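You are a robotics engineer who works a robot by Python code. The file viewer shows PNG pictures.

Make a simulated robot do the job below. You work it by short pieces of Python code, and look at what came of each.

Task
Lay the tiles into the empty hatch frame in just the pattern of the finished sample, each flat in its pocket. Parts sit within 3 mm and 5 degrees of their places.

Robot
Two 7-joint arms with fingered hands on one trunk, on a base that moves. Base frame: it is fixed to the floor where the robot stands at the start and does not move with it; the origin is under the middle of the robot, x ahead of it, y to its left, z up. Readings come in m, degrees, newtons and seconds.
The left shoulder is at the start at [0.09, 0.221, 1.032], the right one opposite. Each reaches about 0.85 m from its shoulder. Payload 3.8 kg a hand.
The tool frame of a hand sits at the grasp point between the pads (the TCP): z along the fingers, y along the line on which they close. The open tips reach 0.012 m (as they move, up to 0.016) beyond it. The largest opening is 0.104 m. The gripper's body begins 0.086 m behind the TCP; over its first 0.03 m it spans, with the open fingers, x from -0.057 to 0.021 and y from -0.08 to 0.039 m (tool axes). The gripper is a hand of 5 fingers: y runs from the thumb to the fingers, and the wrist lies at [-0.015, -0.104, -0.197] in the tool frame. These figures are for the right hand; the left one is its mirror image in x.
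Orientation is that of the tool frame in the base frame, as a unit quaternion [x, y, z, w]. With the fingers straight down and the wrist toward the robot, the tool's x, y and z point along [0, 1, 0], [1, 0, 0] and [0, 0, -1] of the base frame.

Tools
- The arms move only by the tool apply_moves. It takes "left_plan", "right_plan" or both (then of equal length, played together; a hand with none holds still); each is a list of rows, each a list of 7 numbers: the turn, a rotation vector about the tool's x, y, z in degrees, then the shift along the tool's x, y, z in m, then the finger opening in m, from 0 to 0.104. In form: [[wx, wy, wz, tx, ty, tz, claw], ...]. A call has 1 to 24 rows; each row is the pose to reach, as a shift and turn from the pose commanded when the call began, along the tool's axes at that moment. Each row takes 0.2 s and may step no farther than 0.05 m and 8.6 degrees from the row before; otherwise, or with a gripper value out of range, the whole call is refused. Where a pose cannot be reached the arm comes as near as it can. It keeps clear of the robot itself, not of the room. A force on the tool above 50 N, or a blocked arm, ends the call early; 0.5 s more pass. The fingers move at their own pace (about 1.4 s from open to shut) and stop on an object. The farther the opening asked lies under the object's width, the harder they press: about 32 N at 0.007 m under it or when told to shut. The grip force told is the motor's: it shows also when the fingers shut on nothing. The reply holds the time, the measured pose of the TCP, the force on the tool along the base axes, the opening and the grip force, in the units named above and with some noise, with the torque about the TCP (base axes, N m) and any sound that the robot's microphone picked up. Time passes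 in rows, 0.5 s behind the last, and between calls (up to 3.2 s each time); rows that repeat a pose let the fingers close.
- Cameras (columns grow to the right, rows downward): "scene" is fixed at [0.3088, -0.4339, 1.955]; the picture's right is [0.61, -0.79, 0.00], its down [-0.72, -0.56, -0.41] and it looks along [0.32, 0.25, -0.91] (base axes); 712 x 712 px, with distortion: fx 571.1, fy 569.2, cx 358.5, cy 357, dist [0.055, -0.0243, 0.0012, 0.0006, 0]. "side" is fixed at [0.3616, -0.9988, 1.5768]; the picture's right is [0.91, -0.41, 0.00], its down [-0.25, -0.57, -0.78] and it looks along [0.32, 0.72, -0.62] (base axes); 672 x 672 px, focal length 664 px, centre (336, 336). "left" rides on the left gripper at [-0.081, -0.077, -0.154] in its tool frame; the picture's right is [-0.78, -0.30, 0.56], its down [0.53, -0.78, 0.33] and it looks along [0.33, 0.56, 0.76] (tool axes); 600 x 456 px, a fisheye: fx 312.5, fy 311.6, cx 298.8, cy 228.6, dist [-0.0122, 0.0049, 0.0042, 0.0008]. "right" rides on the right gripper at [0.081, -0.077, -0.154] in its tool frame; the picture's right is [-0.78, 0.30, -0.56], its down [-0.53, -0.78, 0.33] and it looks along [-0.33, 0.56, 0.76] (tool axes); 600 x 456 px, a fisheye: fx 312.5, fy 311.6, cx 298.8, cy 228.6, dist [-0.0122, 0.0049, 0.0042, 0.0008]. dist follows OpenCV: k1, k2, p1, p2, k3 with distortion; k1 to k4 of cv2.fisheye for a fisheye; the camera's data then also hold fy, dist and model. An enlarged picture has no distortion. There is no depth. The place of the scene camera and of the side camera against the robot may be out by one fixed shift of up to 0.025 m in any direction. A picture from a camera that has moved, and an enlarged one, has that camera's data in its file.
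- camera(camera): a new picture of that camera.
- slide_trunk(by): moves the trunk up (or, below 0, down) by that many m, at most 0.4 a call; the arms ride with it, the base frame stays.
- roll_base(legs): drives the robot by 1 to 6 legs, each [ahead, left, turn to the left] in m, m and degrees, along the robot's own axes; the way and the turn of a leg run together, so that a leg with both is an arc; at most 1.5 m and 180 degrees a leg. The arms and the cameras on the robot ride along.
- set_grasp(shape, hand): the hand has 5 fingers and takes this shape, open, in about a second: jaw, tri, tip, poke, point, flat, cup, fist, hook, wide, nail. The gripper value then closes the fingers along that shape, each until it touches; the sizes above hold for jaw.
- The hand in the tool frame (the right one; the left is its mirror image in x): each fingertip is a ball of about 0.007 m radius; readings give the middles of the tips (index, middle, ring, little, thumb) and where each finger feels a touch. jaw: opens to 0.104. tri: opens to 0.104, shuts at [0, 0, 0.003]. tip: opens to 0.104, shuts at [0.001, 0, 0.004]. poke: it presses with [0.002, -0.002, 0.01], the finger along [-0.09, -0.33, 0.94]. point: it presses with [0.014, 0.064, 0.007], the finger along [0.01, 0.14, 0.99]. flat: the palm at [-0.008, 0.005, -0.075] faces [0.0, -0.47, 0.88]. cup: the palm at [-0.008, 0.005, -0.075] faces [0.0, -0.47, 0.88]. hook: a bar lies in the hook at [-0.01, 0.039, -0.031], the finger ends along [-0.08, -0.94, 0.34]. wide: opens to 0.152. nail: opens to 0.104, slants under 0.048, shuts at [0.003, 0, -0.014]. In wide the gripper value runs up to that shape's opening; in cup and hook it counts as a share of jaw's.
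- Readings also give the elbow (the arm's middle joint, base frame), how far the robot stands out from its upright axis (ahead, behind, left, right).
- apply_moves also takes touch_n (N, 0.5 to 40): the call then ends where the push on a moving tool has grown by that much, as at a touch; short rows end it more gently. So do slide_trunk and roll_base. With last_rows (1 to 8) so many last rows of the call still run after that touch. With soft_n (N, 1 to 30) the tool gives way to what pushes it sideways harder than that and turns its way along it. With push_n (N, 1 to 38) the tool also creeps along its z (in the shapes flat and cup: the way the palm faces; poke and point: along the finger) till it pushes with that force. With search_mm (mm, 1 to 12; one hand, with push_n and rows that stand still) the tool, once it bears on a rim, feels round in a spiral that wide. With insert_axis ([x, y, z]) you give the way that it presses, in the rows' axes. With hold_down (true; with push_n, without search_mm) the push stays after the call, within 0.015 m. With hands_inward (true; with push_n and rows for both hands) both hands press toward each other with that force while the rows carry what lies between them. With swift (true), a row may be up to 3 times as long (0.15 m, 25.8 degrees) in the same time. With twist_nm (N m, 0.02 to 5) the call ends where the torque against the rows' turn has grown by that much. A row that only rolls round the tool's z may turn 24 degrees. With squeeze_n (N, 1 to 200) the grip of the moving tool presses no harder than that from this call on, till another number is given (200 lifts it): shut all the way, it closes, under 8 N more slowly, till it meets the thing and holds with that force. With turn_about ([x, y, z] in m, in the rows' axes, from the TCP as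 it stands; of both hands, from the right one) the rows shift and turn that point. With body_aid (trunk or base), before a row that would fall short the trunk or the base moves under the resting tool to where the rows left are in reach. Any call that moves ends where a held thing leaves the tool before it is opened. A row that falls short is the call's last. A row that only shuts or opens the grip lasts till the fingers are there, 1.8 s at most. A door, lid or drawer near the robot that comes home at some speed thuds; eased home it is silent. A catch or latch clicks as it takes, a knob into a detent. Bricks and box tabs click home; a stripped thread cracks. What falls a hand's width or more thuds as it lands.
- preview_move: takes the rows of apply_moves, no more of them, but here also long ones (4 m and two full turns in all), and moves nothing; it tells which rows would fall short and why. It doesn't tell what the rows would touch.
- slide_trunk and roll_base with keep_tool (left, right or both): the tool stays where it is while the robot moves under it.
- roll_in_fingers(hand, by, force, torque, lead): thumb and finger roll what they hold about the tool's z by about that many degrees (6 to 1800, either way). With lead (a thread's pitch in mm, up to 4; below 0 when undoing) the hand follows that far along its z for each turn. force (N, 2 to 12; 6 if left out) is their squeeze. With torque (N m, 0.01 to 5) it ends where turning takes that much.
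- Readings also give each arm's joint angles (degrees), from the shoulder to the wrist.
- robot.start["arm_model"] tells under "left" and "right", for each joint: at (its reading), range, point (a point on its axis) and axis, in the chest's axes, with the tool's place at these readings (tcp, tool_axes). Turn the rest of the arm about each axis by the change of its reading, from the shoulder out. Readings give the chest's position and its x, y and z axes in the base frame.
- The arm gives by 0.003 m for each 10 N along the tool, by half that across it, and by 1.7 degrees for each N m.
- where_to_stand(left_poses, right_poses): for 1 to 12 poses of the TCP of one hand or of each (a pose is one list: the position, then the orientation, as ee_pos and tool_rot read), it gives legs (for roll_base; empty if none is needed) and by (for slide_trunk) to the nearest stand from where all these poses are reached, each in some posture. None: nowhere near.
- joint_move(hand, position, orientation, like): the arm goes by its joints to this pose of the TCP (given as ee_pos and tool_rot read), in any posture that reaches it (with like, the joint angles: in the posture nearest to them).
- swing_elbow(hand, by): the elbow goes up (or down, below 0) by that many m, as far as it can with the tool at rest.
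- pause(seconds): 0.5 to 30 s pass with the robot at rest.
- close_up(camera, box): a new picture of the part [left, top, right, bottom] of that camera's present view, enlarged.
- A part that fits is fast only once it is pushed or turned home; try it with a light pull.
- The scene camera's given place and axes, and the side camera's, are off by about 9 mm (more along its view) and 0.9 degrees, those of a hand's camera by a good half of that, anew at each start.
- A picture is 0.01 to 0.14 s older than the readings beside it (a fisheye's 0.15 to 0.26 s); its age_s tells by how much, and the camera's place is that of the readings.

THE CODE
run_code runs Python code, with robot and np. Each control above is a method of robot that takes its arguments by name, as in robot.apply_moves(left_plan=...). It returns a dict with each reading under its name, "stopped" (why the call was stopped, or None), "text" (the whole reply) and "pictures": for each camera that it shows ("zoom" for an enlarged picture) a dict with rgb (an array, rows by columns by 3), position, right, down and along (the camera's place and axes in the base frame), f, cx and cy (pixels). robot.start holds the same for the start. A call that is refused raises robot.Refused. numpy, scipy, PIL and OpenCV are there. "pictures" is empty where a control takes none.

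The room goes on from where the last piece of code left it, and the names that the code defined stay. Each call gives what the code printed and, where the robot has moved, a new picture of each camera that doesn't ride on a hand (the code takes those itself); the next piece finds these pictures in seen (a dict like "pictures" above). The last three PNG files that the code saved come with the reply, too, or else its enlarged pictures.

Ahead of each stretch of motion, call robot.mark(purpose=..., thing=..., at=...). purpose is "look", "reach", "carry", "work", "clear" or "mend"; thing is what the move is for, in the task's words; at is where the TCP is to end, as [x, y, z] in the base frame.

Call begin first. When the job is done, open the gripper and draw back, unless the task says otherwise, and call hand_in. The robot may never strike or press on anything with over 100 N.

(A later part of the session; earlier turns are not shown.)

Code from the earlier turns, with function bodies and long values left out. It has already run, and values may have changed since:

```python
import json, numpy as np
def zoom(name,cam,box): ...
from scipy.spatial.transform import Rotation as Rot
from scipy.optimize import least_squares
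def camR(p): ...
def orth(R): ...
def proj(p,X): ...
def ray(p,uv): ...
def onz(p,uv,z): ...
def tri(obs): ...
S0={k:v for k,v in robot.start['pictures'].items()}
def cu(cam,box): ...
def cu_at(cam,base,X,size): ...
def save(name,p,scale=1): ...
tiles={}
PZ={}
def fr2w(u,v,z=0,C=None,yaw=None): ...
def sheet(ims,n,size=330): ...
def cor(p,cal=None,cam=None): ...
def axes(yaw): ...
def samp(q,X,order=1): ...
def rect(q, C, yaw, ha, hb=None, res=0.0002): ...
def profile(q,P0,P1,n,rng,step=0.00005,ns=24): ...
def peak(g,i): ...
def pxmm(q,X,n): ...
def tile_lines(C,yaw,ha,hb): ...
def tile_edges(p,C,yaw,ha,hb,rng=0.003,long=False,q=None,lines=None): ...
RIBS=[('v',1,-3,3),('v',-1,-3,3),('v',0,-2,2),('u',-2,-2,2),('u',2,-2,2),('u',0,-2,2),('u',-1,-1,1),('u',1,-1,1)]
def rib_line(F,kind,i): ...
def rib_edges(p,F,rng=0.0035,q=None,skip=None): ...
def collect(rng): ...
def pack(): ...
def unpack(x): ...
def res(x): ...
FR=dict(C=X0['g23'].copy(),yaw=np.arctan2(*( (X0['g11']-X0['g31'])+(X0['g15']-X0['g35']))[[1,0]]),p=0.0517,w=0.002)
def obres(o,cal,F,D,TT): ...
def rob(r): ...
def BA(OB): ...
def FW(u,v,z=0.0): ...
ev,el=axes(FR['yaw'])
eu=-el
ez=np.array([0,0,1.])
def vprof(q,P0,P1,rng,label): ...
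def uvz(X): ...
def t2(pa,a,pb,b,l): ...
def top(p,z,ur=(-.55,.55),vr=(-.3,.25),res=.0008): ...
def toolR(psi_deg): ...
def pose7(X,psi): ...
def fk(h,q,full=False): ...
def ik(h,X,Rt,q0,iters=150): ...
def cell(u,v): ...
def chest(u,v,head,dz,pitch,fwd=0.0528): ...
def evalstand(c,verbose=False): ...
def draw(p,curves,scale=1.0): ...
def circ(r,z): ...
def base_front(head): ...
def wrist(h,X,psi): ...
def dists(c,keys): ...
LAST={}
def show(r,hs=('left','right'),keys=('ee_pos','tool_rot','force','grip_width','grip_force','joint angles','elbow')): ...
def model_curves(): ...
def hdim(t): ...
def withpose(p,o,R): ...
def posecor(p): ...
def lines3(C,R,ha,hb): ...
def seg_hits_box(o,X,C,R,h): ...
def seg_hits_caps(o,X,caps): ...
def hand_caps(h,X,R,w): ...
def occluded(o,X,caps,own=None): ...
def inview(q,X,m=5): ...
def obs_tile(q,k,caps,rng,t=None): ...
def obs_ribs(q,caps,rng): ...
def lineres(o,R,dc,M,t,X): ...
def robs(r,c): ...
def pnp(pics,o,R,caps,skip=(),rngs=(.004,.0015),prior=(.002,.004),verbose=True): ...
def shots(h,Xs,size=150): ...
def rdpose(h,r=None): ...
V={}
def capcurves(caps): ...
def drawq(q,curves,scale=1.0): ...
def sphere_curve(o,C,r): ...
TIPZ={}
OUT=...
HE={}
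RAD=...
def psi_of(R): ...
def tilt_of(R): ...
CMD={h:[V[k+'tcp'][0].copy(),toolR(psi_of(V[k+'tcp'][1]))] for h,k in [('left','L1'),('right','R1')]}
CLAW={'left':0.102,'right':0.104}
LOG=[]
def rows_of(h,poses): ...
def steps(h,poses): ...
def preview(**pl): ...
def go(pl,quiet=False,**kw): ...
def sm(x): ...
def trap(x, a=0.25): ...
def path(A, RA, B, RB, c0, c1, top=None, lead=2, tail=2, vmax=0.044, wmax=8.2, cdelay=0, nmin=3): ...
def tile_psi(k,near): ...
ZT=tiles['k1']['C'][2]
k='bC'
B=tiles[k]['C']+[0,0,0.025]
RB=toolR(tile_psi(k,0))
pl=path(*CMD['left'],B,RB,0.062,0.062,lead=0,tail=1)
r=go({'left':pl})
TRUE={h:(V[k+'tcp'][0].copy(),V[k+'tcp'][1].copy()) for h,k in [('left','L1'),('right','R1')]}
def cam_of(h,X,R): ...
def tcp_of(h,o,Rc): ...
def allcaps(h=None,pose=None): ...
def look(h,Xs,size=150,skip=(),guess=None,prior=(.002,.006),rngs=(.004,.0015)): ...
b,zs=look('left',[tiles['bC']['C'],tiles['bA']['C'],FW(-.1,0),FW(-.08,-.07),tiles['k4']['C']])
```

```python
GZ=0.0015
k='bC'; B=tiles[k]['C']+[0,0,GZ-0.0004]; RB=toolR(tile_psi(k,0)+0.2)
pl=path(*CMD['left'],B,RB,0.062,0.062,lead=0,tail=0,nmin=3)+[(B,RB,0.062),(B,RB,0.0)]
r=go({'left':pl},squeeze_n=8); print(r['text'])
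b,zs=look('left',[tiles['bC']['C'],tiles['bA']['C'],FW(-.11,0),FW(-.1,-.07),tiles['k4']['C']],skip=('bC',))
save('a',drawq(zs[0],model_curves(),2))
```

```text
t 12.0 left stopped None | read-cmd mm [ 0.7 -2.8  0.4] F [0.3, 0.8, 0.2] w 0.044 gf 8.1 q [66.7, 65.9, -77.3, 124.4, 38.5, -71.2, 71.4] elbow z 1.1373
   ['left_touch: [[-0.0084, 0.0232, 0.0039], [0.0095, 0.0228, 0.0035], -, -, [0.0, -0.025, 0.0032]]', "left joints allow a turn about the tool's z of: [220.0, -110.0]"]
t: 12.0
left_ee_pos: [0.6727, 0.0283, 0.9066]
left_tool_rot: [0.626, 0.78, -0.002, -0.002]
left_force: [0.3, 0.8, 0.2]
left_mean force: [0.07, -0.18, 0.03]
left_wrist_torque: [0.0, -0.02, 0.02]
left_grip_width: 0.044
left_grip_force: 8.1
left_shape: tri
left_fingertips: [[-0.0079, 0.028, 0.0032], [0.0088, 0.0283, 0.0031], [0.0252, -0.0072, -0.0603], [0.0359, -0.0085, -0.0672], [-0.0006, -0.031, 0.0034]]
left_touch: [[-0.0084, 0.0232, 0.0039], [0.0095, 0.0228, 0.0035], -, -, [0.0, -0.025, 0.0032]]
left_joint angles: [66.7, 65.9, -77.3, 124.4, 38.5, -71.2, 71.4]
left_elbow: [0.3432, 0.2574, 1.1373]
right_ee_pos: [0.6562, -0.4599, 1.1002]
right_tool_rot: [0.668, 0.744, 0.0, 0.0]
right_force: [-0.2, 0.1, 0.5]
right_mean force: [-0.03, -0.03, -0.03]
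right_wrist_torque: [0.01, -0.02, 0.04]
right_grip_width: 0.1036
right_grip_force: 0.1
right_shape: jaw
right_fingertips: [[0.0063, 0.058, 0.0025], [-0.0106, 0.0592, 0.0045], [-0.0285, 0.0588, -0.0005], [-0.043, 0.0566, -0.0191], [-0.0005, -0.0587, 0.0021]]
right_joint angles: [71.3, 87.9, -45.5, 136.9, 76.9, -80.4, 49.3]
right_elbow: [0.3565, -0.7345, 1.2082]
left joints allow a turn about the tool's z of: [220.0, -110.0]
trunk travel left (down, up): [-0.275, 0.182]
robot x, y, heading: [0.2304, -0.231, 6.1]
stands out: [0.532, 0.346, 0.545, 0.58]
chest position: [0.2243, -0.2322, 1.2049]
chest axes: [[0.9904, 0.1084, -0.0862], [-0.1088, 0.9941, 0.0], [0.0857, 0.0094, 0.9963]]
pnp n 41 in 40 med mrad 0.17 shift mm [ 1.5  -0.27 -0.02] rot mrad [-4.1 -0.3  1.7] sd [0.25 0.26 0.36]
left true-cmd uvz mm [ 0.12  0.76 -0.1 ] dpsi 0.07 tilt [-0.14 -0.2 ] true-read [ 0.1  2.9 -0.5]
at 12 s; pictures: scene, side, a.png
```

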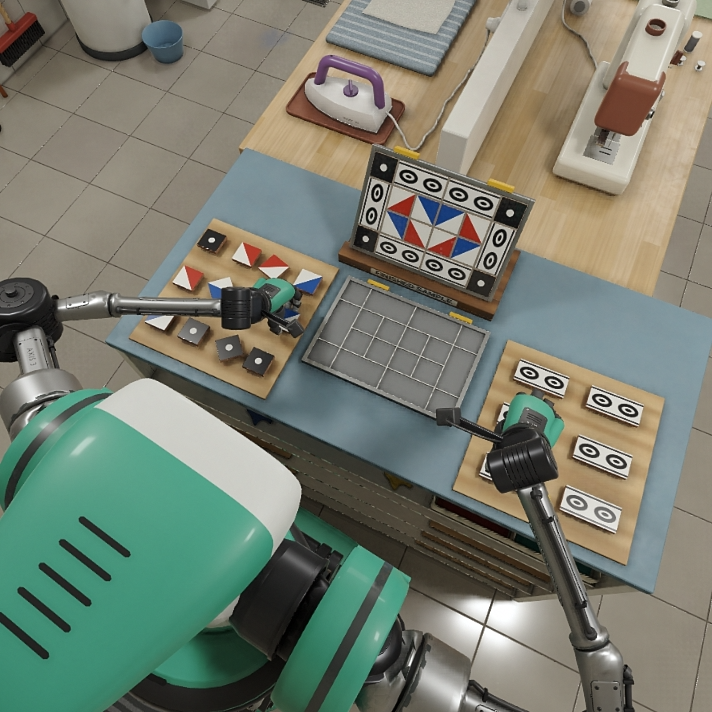

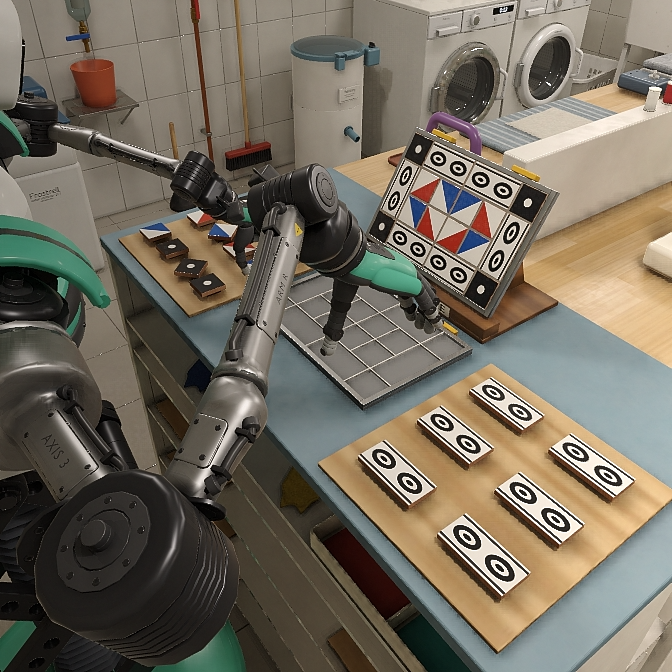

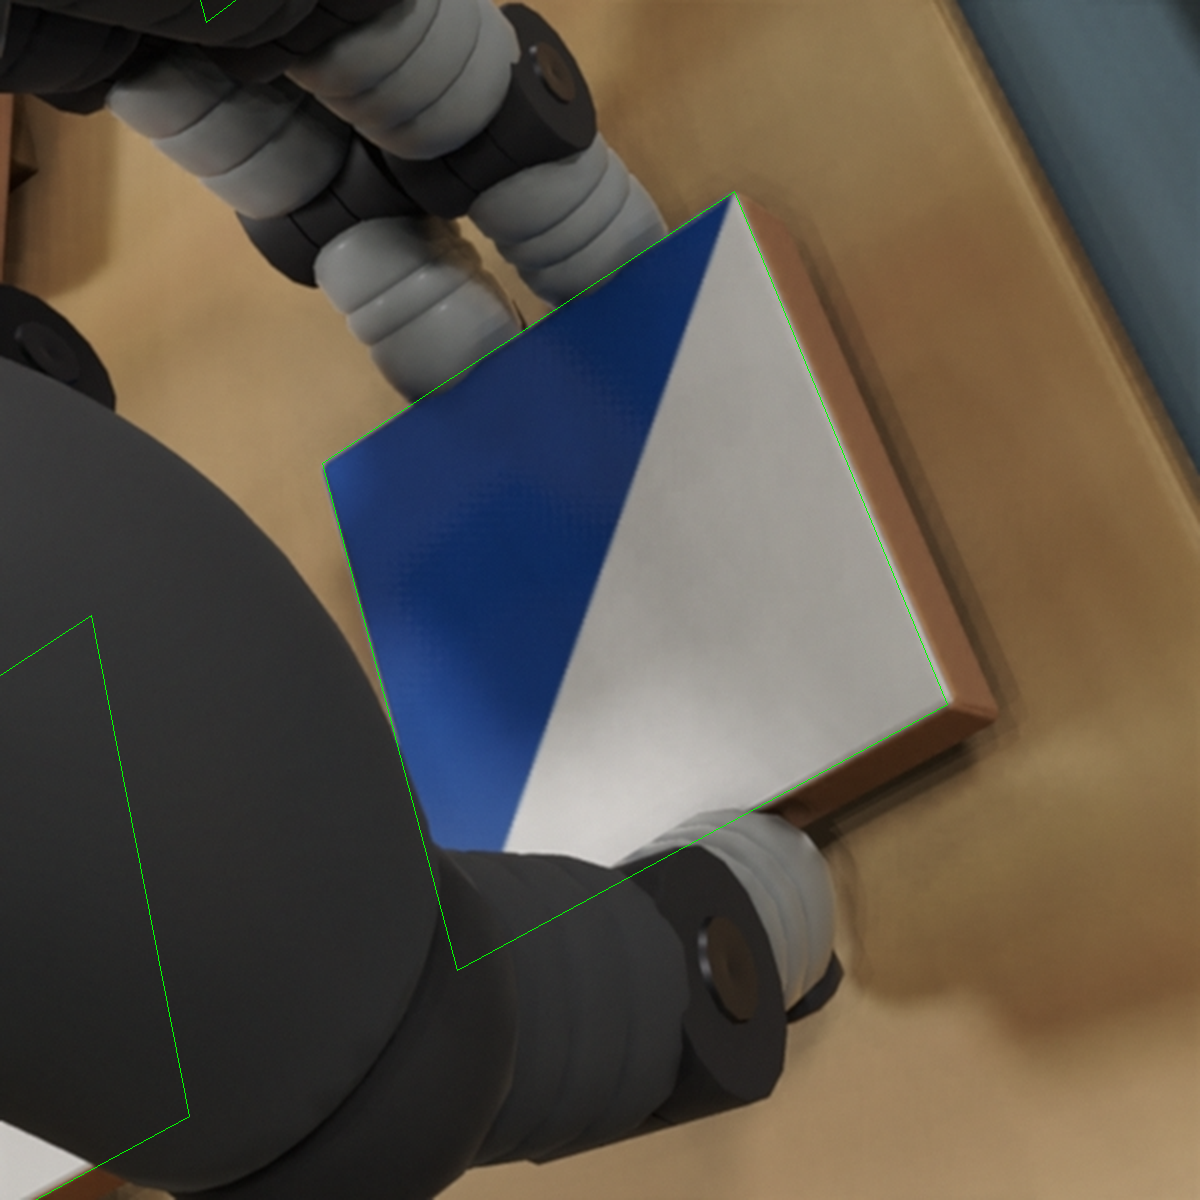

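```python
def fit_tile(k,qs,caps,rngs=(.003,.0012),prior=(.003,.03),flat=False,verbose=True):
    t=tiles[k]; C0,R0=t['C'].copy(),t['R'].copy(); ha,hb=hdim(t); x=np.zeros(6); tt=dict(t)
    for rng in rngs:
        ob=[(q,obs_tile(q,k,caps,rng,tt)) for q in qs]; ob=[(q,o) for q,o in ob if o]
        def f(x,c):
            C=C0+x[:3]; R=Rot.from_rotvec(x[3:]).as_matrix()@R0; L=lines3(C,R,ha,hb); r=[]
            for q,o in ob:
                M=np.array([L[j][0] for j in o['j']]); t_=np.array([L[j][1] for j in o['j']])
                dist=np.linalg.norm(o['X']-q['position'],axis=1)
                r.append(robs(lineres(q['position'],camR(q),o['dc'],M,t_,o['X'])*dist/.00008,c))
            return np.r_[np.concatenate(r),x[:2]/prior[0],x[2]/(.00003 if flat else prior[0]),x[3:5]/(.0003 if flat else prior[1]),x[5]/.05]
        for c in (10,3,1): s=least_squares(f,x,x_scale=.001,args=(c,)); x=s.x
        tt['C']=C0+x[:3]; tt['R']=Rot.from_rotvec(x[3:]).as_matrix()@R0
    r=f(x,1e3)[:-6]*.08; sd=np.sqrt(np.diag(np.linalg.inv(s.jac.T@s.jac)))
    if verbose: print('fit',k,'n',[np.bincount(o['j'],minlength=4).tolist() for q,o in ob],'in',int((np.abs(r)<.2).sum()),'/',len(r),'med mm',round(np.median(np.abs(r)),3),'sd mm',(sd[:3]*1e3).round(2))
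    return tt['C'],tt['R']
def tile_curves(k,col='lime'):
    t=tiles[k]; ha,hb=hdim(t); e1,e2,e3=t['R'].T
    return [(np.array([t['C']+e1*ha*a+e2*hb*b for a,b in [(1,1),(1,-1),(-1,-1),(-1,1),(1,1)]]),col)]
def model_curves():
    cv=[]
    for kind,i,a,b in RIBS:
        M,t,n=rib_line(FR,kind,i); cv.append((M+t*np.linspace(a,b,12)[:,None]*FR['p'],'red'))
    for k in tiles: cv+=tile_curves(k)
    return cv
def tyaw(R): return (np.degrees(np.arctan2(R[1,0],R[0,0])-FR['yaw'])+180)%360-180
# goals: cell (u,v) in pitches and the tile's yaw against the frame (0: colour corner far-right, 90: far-left, 180: near-left, -90: near-right)
GOAL={'rA':(-1.5,.5,-90),'bA':(-.5,.5,0),'bC':(.5,.5,90),'rB':(1.5,.5,180),'bD':(-1.5,-.5,0),'rD':(-.5,-.5,180),'rC':(.5,-.5,-90),'bB':(1.5,-.5,90)}
HELD={}
def set_held(h,k,pose=None):
    X,R=pose or TRUE[h]; t=tiles[k]; HELD[h]=(k,R.T@(t['C']-X),R.T@t['R']); t['state']='held'
def follow(h,pose=None):
    k,c,r_=HELD[h]; X,R=pose or CMD[h]; tiles[k]['C']=X+R@c; tiles[k]['R']=R@r_
def put_pose(h,ztop):
    k,c,r_=HELD[h]; u,v,yaw=GOAL[k]; R=toolR(0); d=(yaw-tyaw(R@r_)+180)%360-180; R=toolR(d)
    return FW(u*FR['p'],v*FR['p'],ztop)-R@c,R
def report(k):
    t=tiles[k]; u,v,yaw=GOAL[k]; e=uvz(t['C'])-[u*FR['p'],v*FR['p'],0]; dy=(tyaw(t['R'])-yaw+180)%360-180
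    print(k,'off mm u %.2f v %.2f top over ribs %.2f  dyaw %.2f  tilt'%(*(e*1e3),dy),np.degrees([t['R'][:,2]@eu,t['R'][:,2]@ev]).round(2)); return e,dy
tiles['bC']['C'],tiles['bC']['R']=fit_tile('bC',zs[:1],allcaps('left',TRUE['left']))
set_held('left','bC'); print(HELD['left'][1], tyaw(tiles['bC']['R']))
B,RB=put_pose('left',0.017)
pl=path(*CMD['left'],B,RB,0,0,top=ZT+0.045,lead=1,tail=1)
print(len(pl),steps('left',pl),np.array([uvz(p[0]) for p in pl]).round(3).tolist(),preview(left=pl))
robot.mark(purpose='carry',thing='blue and white tile',at=put_pose('left',0.009)[0].round(3).tolist())
r=go({'left':pl}); follow('left')
```

```text
fit bC n [[0, 6, 1, 0]] in 7 / 7 med mm 0.006 sd mm [0.78 1.19 2.68]
[-0.0001 -0.0009  0.0012] 90.44508538343337
11 (np.float64(0.0415411278379373), np.float64(0.058415781758328206)) [[-0.234, -0.046, 0.02], [-0.226, -0.044, 0.035], [-0.202, -0.037, 0.05], [-0.164, -0.027, 0.057], [-0.124, -0.015, 0.057], [-0.084, -0.004, 0.057], [-0.044, 0.007, 0.057], [-0.006, 0.018, 0.051], [0.018, 0.025, 0.037], [0.026, 0.027, 0.024], [0.026, 0.027, 0.018]] every row is in reach
left fingertips at the last pose, as now bent (base frame): [[0.827, -0.213, 0.908], [0.823, -0.197, 0.909], [0.786, -0.188, 0.973], [0.783, -0.178, 0.979], [0.768, -0.218, 0.909]]
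t 14.9 left stopped None | read-cmd mm [ 0.7 -4.3  0.9] F [-0.3, 0.5, -0.1] w 0.0437 gf 8.2 q [76.6, 12.7, -81.9, 82.2, 36.0, -81.5, 76.0] elbow z 1.1149
   ['left_touch: [[-0.0082, 0.0227, 0.0047], [0.009, 0.0232, 0.0044], -, -, [-0.0003, -0.0253, 0.0037]]', "left joints allow a turn about the tool's z of: [120.0, -70.0]"]
at 15 s; pictures: scene, side
```

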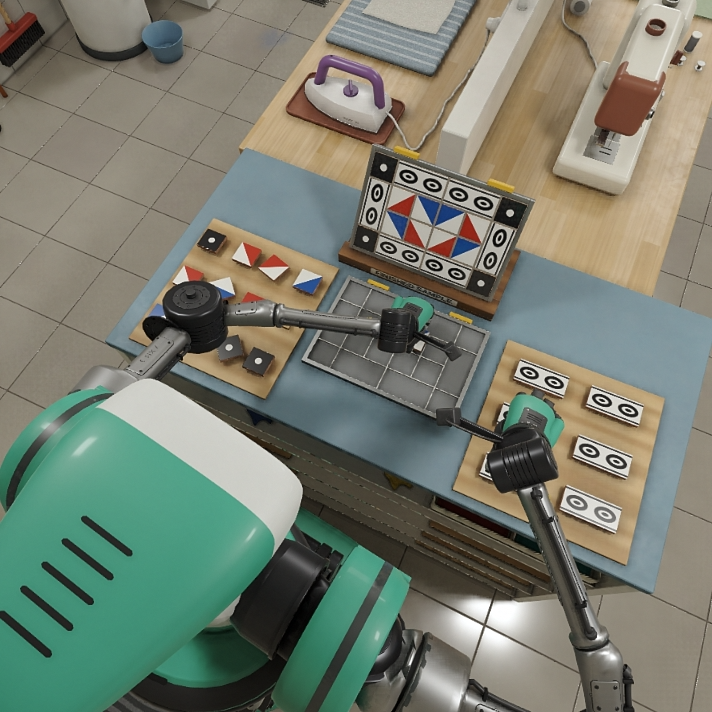

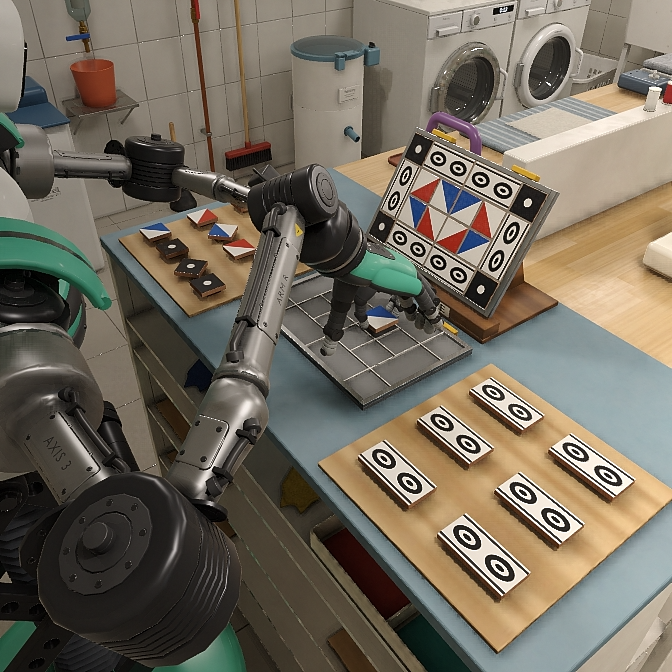

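```python
def measure_held(h,extra=None,size=150):
    k=HELD[h][0]; follow(h); X,R=CMD[h]; C=tiles[k]['C']; c=uvz(C)
    if extra is None:
        m=-1 if h=='left' else 1
        cand=[X+R@np.array([m*a,b_,0.02]) for a,b_ in [(.06,.05),(.07,-.04),(0.0,.09),(.11,.02),(0,-.08),(-.05,-.06)]]
        extra=[P for P in cand if abs(uvz(P)[0])<.17 and abs(uvz(P)[1])<.12]
    b,zs=look(h,[C]+list(extra),size,skip=(k,))
    follow(h,TRUE[h])
    qs=zs[:1] if not tiles[k]['long'] else zs[:1]
    tiles[k]['C'],tiles[k]['R']=fit_tile(k,qs,allcaps(h,TRUE[h]))
    old=HELD[h][1]; set_held(h,k); print('in hand mm',(HELD[h][1]*1e3).round(2),'was',(old*1e3).round(2))
    e=report(k); return b,zs,e
b,zs,e=measure_held('left')
save('a',drawq(b,model_curves(),2)); save('b',drawq(zs[0],model_curves(),1.5))
p=cor(cu_at('scene',cor(S0['scene']),tiles['bC']['C'],90)); save('c',drawq(p,model_curves(),1.2))
```

```text
pnp n 41 in 41 med mrad 0.069 shift mm [ 0.41 -0.92  1.04] rot mrad [-3.  -2.2  2.9] sd [0.35 0.27 0.19]
left true-cmd uvz mm [ 0.31 -0.13  1.22] dpsi 0.01 tilt [-0.24 -0.12] true-read [-0.7  4.   0.3]
fit bC n [[0, 6, 1, 0]] in 7 / 7 med mm 0.004 sd mm [0.78 1.2  2.68]
in hand mm [-0.03 -1.05  1.16] was [-0.12 -0.93  1.15]
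bC off mm u 0.21 v -0.25 top over ribs 18.22  dyaw -0.23  tilt [ 0.12 -0.13]
at 15 s; pictures: a.png, b.png, c.png
```

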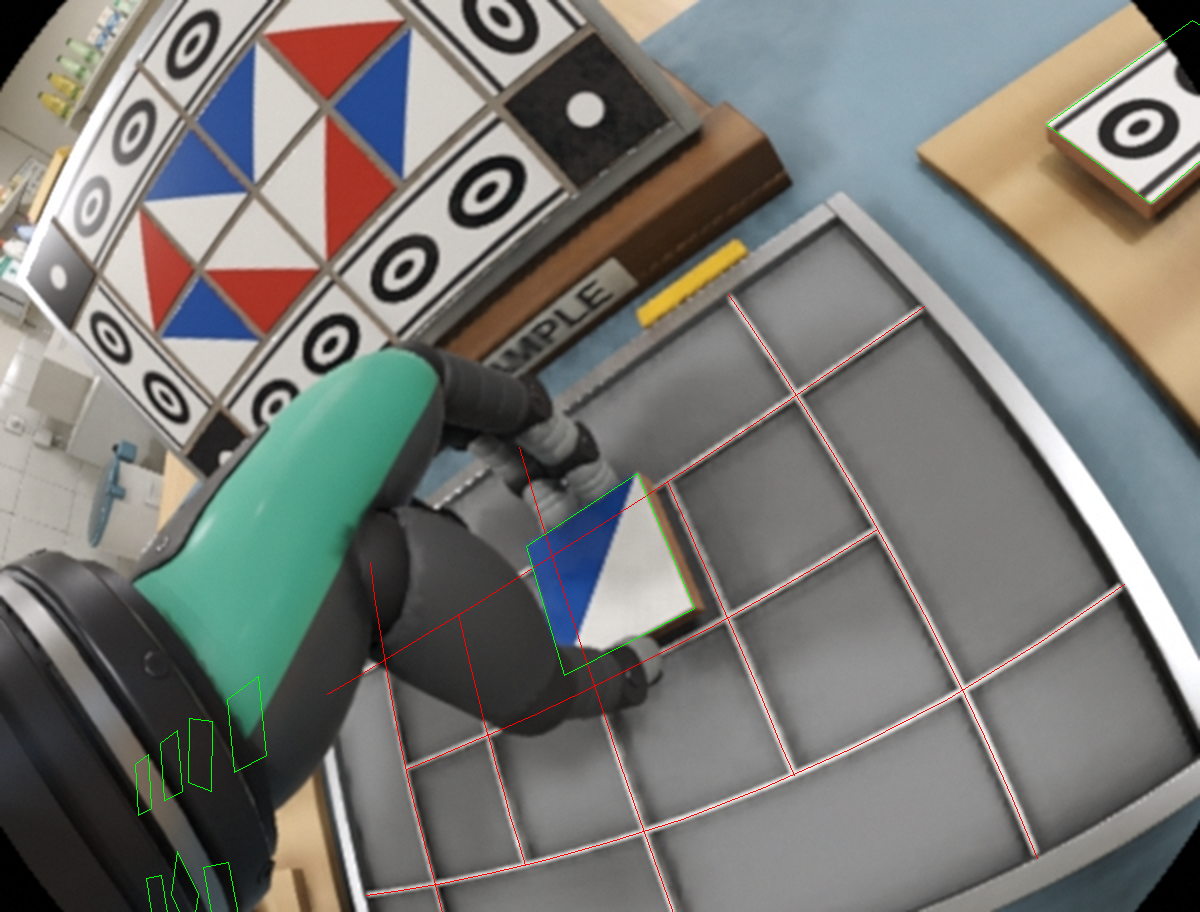

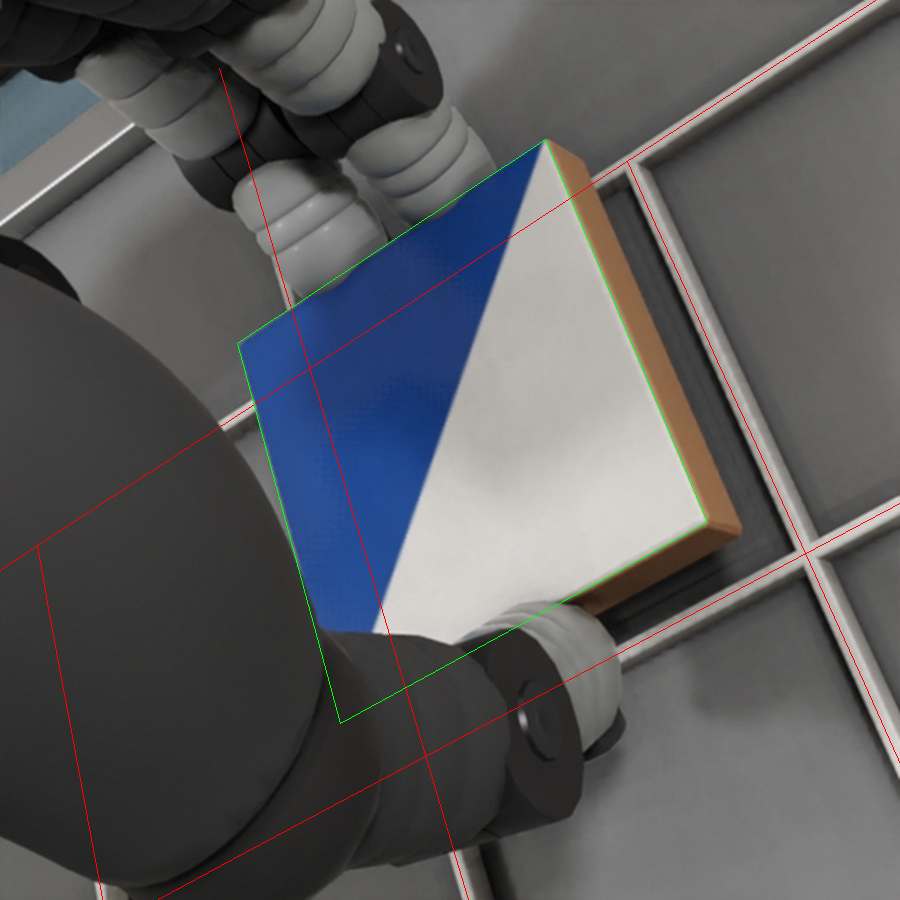

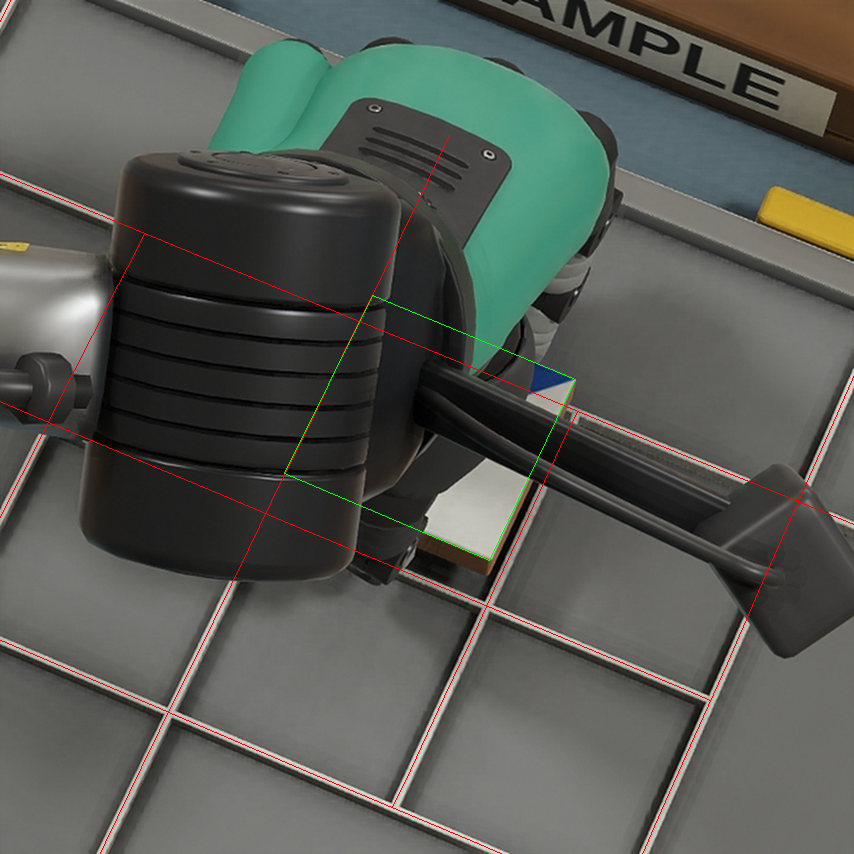

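```python
def tile_edges(p,C,yaw,ha,hb,rng=0.003,long=False,q=None,lines=None):
    out=[]
    for j,(M,t,n,h) in enumerate(lines):
        hh=h-0.002
        if long and j<2: hh=0.6*h
        segs=np.linspace(-hh,hh,int(round(2*hh/0.004))+1)
        sig=max(0.00012,0.0008/pxmm(q,M,n))/0.00005
        for a,b in zip(segs[:-1],segs[1:]):
            s,pr=profile(q,M+a*t,M+b*t,n,(-rng,rng),ns=14)
            if s is None: continue
            d=gaussian_filter1d(pr,sig,axis=0,order=1,mode='nearest')
            g=(np.maximum(-d[:,2],0) if long else np.linalg.norm(d,axis=1))*sig*2.5
            pk=[i for i in range(1,len(g)-1) if g[i]>=g[i-1] and g[i]>g[i+1] and g[i]>max(20,0.35*g.max())]
            if long and j>=2: pk=[i for i in pk if s[i]>-0.0018]
            if not pk: continue
            i=pk[0]
            # of peaks that lie within 0.5 mm of the first (the bevel), take the strongest
            i=max([j_ for j_ in pk if s[j_]-s[i]<0.0005],key=lambda j_:g[j_])
            off=np.interp(peak(g,i),np.arange(len(s)),s)
            out.append((j,proj(q,M+(a+b)/2*t+off*n)[0],off))
    return out
def tight_caps(h,X,R,w):
    m=1 if h=='right' else -1; y=w/2+.008; f=lambda *a:X+R@np.array([m*a[0],a[1],a[2]])
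    return [(f(0,-y,.003),f(0,-y-.001,-.02),.0085),(f(0,-y-.001,-.02),f(.004,-.5*y-.014,-.055),.0105),(f(.004,-.5*y-.014,-.055),f(.003,-.036,-.09),.016)]
def obs_tile(q,k,caps,rng,t=None):
    t=t or tiles[k]; ha,hb=hdim(t); L=lines3(t['C'],t['R'],ha,hb)
    e=tile_edges(None,None,None,ha,hb,rng,t['long'],q=q,lines=L)
    if not e: return None
    j=np.array([a[0] for a in e]); uv=np.array([a[1] for a in e]); d=ray(q,uv); n=t['R'][:,2]
    X=q['position']+d*(((t['C']-q['position'])@n)/(d@n))[:,None]
    tt=np.array([L[i][1] for i in j])
    ok=~(occluded(q['position'],X+tt*.0015,caps,k)|occluded(q['position'],X-tt*.0015,caps,k))
    if not ok.any(): return None
    return dict(k=k,j=j[ok],dc=d[ok]@camR(q),M=np.array([L[i][0] for i in j])[ok],t=tt[ok],X=X[ok])
k='bC'; tc=tight_caps('left',*TRUE['left'],.044)
C,R=fit_tile(k,zs[:1],tc); tiles[k]['C'],tiles[k]['R']=C,R; report(k)
sd_=cor(cu_at('side',cor(S0['side']),C,80))
C2,R2=fit_tile(k,[zs[0],sd_],tc); tiles[k]['C'],tiles[k]['R']=C2,R2; report(k); set_held('left',k); print(HELD['left'][1])
o=obs_tile(zs[0],k,tc,.0012)
save('a',drawq(zs[0],[(np.array([X,X+ez*.0005]),'red') for X in o['X']],1.5)); save('b',drawq(sd_,model_curves(),1.3))
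```

```text
fit bC n [[0, 11, 4, 11]] in 24 / 26 med mm 0.011 sd mm [0.62 0.65 1.59]
bC off mm u 0.31 v -0.34 top over ribs 18.30  dyaw -0.15  tilt [-0.34  0.03]
fit bC n [[0, 11, 3, 11], [4, 11, 4, 11]] in 46 / 55 med mm 0.017 sd mm [0.05 0.05 0.06]
bC off mm u -0.18 v 0.47 top over ribs 17.02  dyaw -0.11  tilt [-0.2   0.02]
[ 0.0004 -0.0003  0.0024]
at 15 s; pictures: a.png, b.png
```

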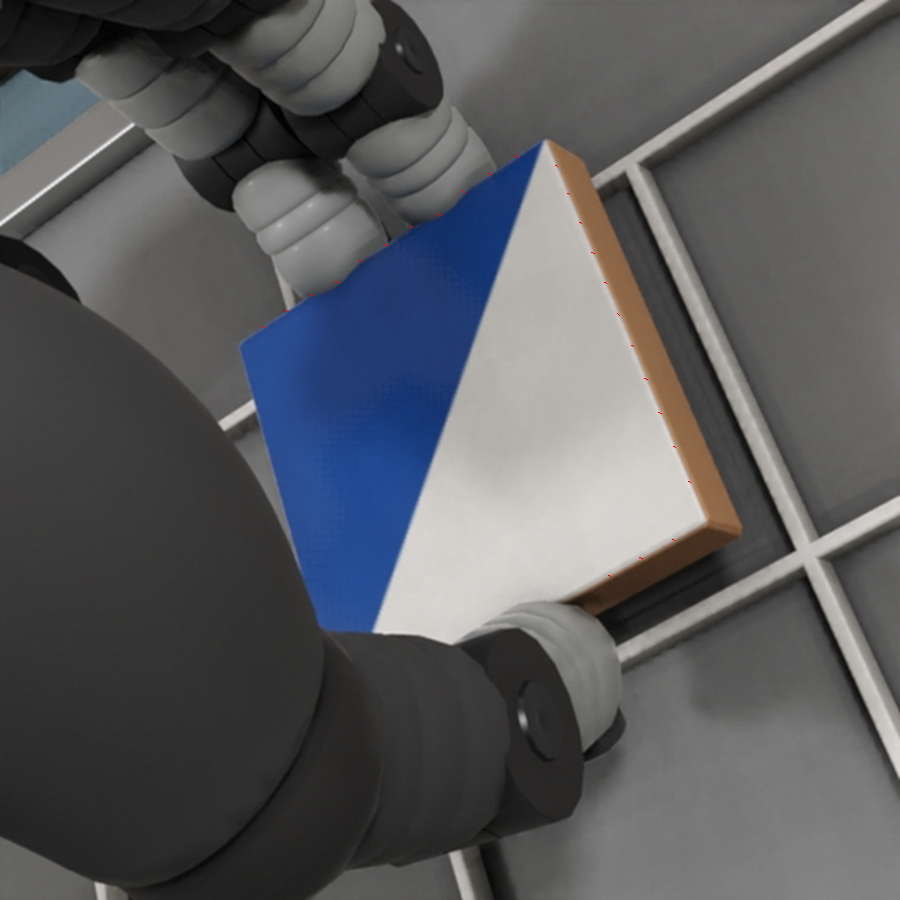

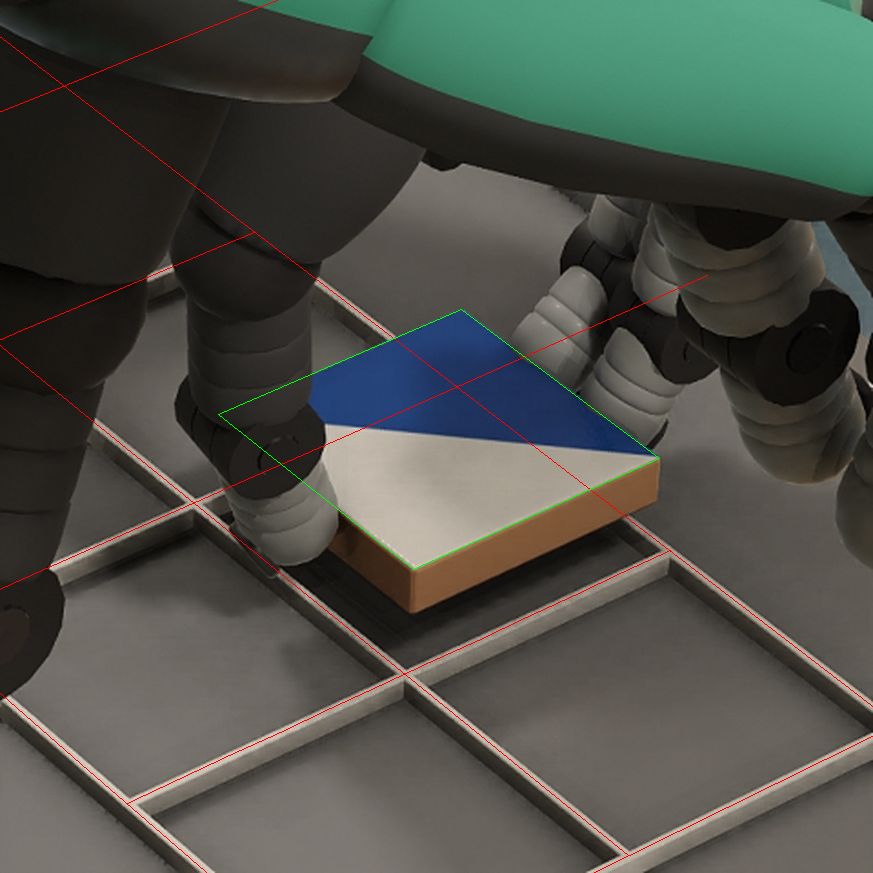

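```python
t=tiles[k]; L=lines3(t['C'],t['R'],*hdim(t)); e=tile_edges(None,None,None,*hdim(t),.0012,False,q=zs[0],lines=L)
print([(a[0],round(a[2]*1e3,2)) for a in e])
M,tt,n,h=L[0]; Xs=M+np.linspace(-.02,.02,9)[:,None]*tt
for c in tc: print(seg_hits_caps(zs[0]['position'],Xs,[c]).astype(int))
print(occluded(zs[0]['position'],Xs,[],k).astype(int))
save('a',drawq(withpose(b,b['position'],camR(b)),[(sphere_curve(b['position'],P,r_),'yellow') for A,B,r_ in tc for P in np.linspace(A,B,3)],2)[400:850,250:800])
```

```text
[(0, np.float64(0.32)), (0, np.float64(0.33)), (0, np.float64(0.6)), (0, np.float64(0.28)), (0, np.float64(0.27)), (0, np.float64(0.27)), (0, np.float64(0.2)), (0, np.float64(0.31)), (0, np.float64(-0.04)), (1, np.float64(-0.0)), (1, np.float64(0.0)), (1, np.float64(0.01)), (1, np.float64(0.01)), (1, np.float64(0.01)), (1, np.float64(0.0)), (1, np.float64(-0.01)), (1, np.float64(-0.02)), (1, np.float64(-0.02)), (1, np.float64(-0.02)), (1, np.float64(-0.02)), (2, np.float64(0.36)), (2, np.float64(0.4)), (2, np.float64(0.41)), (2, np.float64(0.36)), (2, np.float64(-0.22)), (2, np.float64(0.03)), (2, np.float64(-0.72)), (2, np.float64(-1.08)), (3, np.float64(0.02)), (3, np.float64(0.07)), (3, np.float64(0.03)), (3, np.float64(-0.64)), (3, np.float64(-0.0)), (3, np.float64(-0.09)), (3, np.float64(0.01)), (3, np.float64(-0.61)), (3, np.float64(-0.07)), (3, np.float64(0.01)), (3, np.float64(0.02))]
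[0 0 0 0 0 0 0 0 1]
[0 0 0 1 1 1 1 1 1]
[0 1 1 1 1 1 1 1 1]
[0 0 0 0 0 0 0 0 0]
at 15 s; pictures: a.png
```

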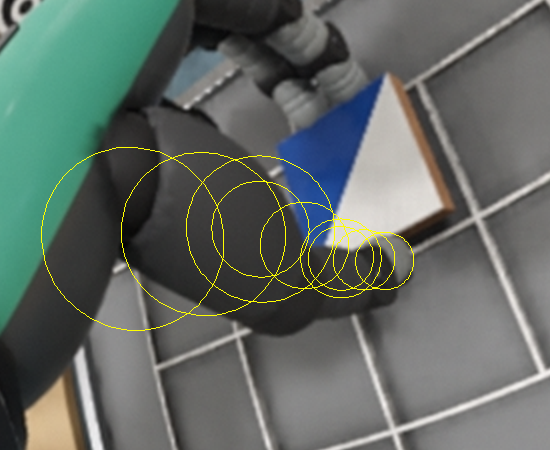

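```python
from matplotlib.path import Path as MPath
def edge_stats(qs,caps):
    near=[];far=[]
    for q in qs:
        for k_,t in tiles.items():
            if t['state']!='tray' or not inview(q,t['C'],0): continue
            L=lines3(t['C'],t['R'],*hdim(t))
            for j,uv,off in tile_edges(None,None,None,*hdim(t),.0015,t['long'],q=q,lines=L):
                X=onz(q,uv,t['C'][2])
                if occluded(q['position'],X,caps,k_)[0]: continue
                (near if (q['position']-t['C'])@L[j][2]>0 else far).append((k_[0],off*1e3))
    for c in 'krbL':
        a=[o for kk,o in near if kk==c]; f_=[o for kk,o in far if kk==c]
        if a and f_: print('  ',c,'near',round(np.median(a),2),len(a),'far',round(np.median(f_),2),len(f_))
print('left'); edge_stats([withpose(z,*V['L1'][2]) for z in V['L1'][1]],hand_caps('left',*V['L1tcp'],.102))
print('right'); edge_stats([withpose(z,*V['R1'][2]) for z in V['R1'][1]],hand_caps('right',*V['R1tcp'],.104))
print('scene'); edge_stats([cor(v) for kk,v in PZ.items() if kk[0]=='scene' and kk[1] in('rA','rD','bA','k4','k1','L1','L4')],[])
print('side'); edge_stats([cor(v) for kk,v in PZ.items() if kk[0]=='side' and kk[1] in('rA','rD','bA','k4','k1','L1','L4')],[])
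```

```text
Traceback (most recent call last):
  File "code33", line 2, in <module>
    from matplotlib.path import Path as MPath
ModuleNotFoundError: No module named 'matplotlib'
at 15 s; pictures: none, as the robot has not moved
```

```python
def edge_stats(qs,caps):
    near=[];far=[]
    for q in qs:
        for k_,t in tiles.items():
            if t['state']!='tray' or not inview(q,t['C'],0): continue
            L=lines3(t['C'],t['R'],*hdim(t))
            for j,uv,off in tile_edges(None,None,None,*hdim(t),.0015,t['long'],q=q,lines=L):
                X=onz(q,uv,t['C'][2])
                if occluded(q['position'],X,caps,k_)[0]: continue
                (near if (q['position']-t['C'])@L[j][2]>0 else far).append((k_[0],off*1e3))
    for c in 'krbL':
        a=[o for kk,o in near if kk==c]; f_=[o for kk,o in far if kk==c]
        if a and f_: print('  ',c,'near',round(np.median(a),2),len(a),'far',round(np.median(f_),2),len(f_))
print('left'); edge_stats([withpose(z,*V['L1'][2]) for z in V['L1'][1]],hand_caps('left',*V['L1tcp'],.102))
print('right'); edge_stats([withpose(z,*V['R1'][2]) for z in V['R1'][1]],hand_caps('right',*V['R1tcp'],.104))
print('scene'); edge_stats([cor(v) for kk,v in PZ.items() if kk[0]=='scene' and kk[1] in('rA','rD','bA','k4','k1','L1','L4')],[])
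print('side'); edge_stats([cor(v) for kk,v in PZ.items() if kk[0]=='side' and kk[1] in('rA','rD','bA','k4','k1','L1','L4')],[])
e=tile_edges(None,None,None,*hdim(tiles['bC']),.0012,False,q=sd_,lines=lines3(tiles['bC']['C'],tiles['bC']['R'],*hdim(tiles['bC'])))
print([(a[0],round(float(a[2])*1e3,2)) for a in e])
```

```text
left
   k near -0.62 64 far -0.4 49
   r near 0.01 51 far 0.13 39
   b near -0.04 38 far -0.02 45
right
   b near -0.15 22 far -0.07 22
   L near 0.08 137 far 0.12 109
scene
   k near -0.04 126 far -0.05 138
   r near -0.04 235 far 0.03 213
   b near 0.05 96 far -0.04 103
   L near 0.07 122 far 0.1 131
side
   k near -0.03 174 far -0.13 184
   r near 0.01 302 far 0.04 288
   b near 0.04 136 far 0.0 111
   L near 0.07 68 far 0.08 97
[(0, -0.02), (0, -0.01), (0, -0.01), (0, -0.18), (0, -0.07), (0, -0.04), (0, -0.1), (1, -0.02), (1, -0.0), (1, 0.01), (1, 0.01), (1, 0.01), (1, 0.01), (1, -0.0), (1, -0.0), (1, 0.01), (1, 0.02), (1, 0.04), (2, -0.1), (2, 0.01), (2, 0.04), (2, -0.08), (2, -0.52), (3, -0.04), (3, 0.06), (3, 0.04), (3, -0.51), (3, 0.35), (3, -0.05), (3, 0.01), (3, -0.52), (3, -0.06), (3, 0.03), (3, 0.05)]
at 15 s; pictures: none, as the robot has not moved
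```

```python
def corrected_put(h,ztop):
    # commanded pose that brings the held tile to its pocket, given where the hand truly is
    k=HELD[h][0]; t=tiles[k]; u,v,yaw=GOAL[k]
    dy=np.radians((yaw-tyaw(t['R'])+180)%360-180); Rz=Rot.from_euler('z',dy).as_matrix()
    X,R=TRUE[h]; Xn=FW(u*FR['p'],v*FR['p'],ztop)+Rz@(X-t['C'])
    return CMD[h][0]+(Xn-X),Rz@CMD[h][1]
def line(A,RA,B,RB,c,fs):
    rv=Rot.from_matrix(RA.T@RB).as_rotvec()
    return [(np.r_[(A+(B-A)*fl)[:2],A[2]+(B[2]-A[2])*fz],RA@Rot.from_rotvec(rv*fl).as_matrix(),c) for fl,fz in fs]
B,RB=corrected_put('left',0.0072)
pl=line(*CMD['left'],B,RB,0.0,[(.8,.35),(1,.8),(1,1),(1,1)])
r=go({'left':pl}); print(r.get('left_mean force'),r['left_fingertips'])
def views(h,k,size=80):
    C=tiles[k]['C']; return [cor(cu_at(c,cor(S0[c]),C,size)) for c in ('side','scene')]
follow('left',(TRUE['left'][0]+(B-pl[0][0])*0+ (B-LOG[-2][1]),RB))
sv=views('left','bC')
b,zs,e=measure_held('left')
tiles[k]['C'],tiles[k]['R']=fit_tile(k,[zs[0],sv[0]],tight_caps('left',*TRUE['left'],.044)); report(k)
save('a',sv[0]); save('b',zs[0])
```

```text
t 16.3 left stopped None | read-cmd mm [ 1.  -4.2  1.1] F [2.2, 0.2, 1.7] w 0.0438 gf 8.6 q [75.7, 12.8, -82.4, 82.1, 34.9, -80.6, 76.5] elbow z 1.1098
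   ['left_touch: [[-0.0085, 0.0232, 0.004], [0.0079, 0.0246, 0.0063], -, -, [0.0004, -0.0249, 0.0031]]', "left joints allow a turn about the tool's z of: [120.0, -70.0]"]
None [[-0.0079, 0.028, 0.0032], [0.0073, 0.0273, 0.0039], [0.0252, -0.0038, -0.0656], [0.0372, -0.0053, -0.0709], [-0.0006, -0.031, 0.0034]]
pnp n 39 in 39 med mrad 0.077 shift mm [ 0.62 -0.22  1.17] rot mrad [-0.2 -2.   3.5] sd [0.33 0.24 0.18]
left true-cmd uvz mm [-0.06  0.67  1.44] dpsi -0.11 tilt [-0.2  -0.01] true-read [-0.3  4.4  0.3]
fit bC n [[0, 11, 3, 1]] in 15 / 15 med mm 0.004 sd mm [0.7  0.76 1.78]
in hand mm [1.99 0.26 6.47] was [ 0.36 -0.33  2.35]
bC off mm u -2.01 v 1.40 top over ribs 3.32  dyaw 0.57  tilt [0.56 1.99]
fit bC n [[0, 11, 3, 11], [4, 11, 3, 11]] in 40 / 54 med mm 0.039 sd mm [0.05 0.06 0.07]
bC off mm u -0.00 v -0.05 top over ribs 8.40  dyaw 0.09  tilt [-0.24  0.28]
at 16 s; pictures: scene, side, a.png, b.png
```

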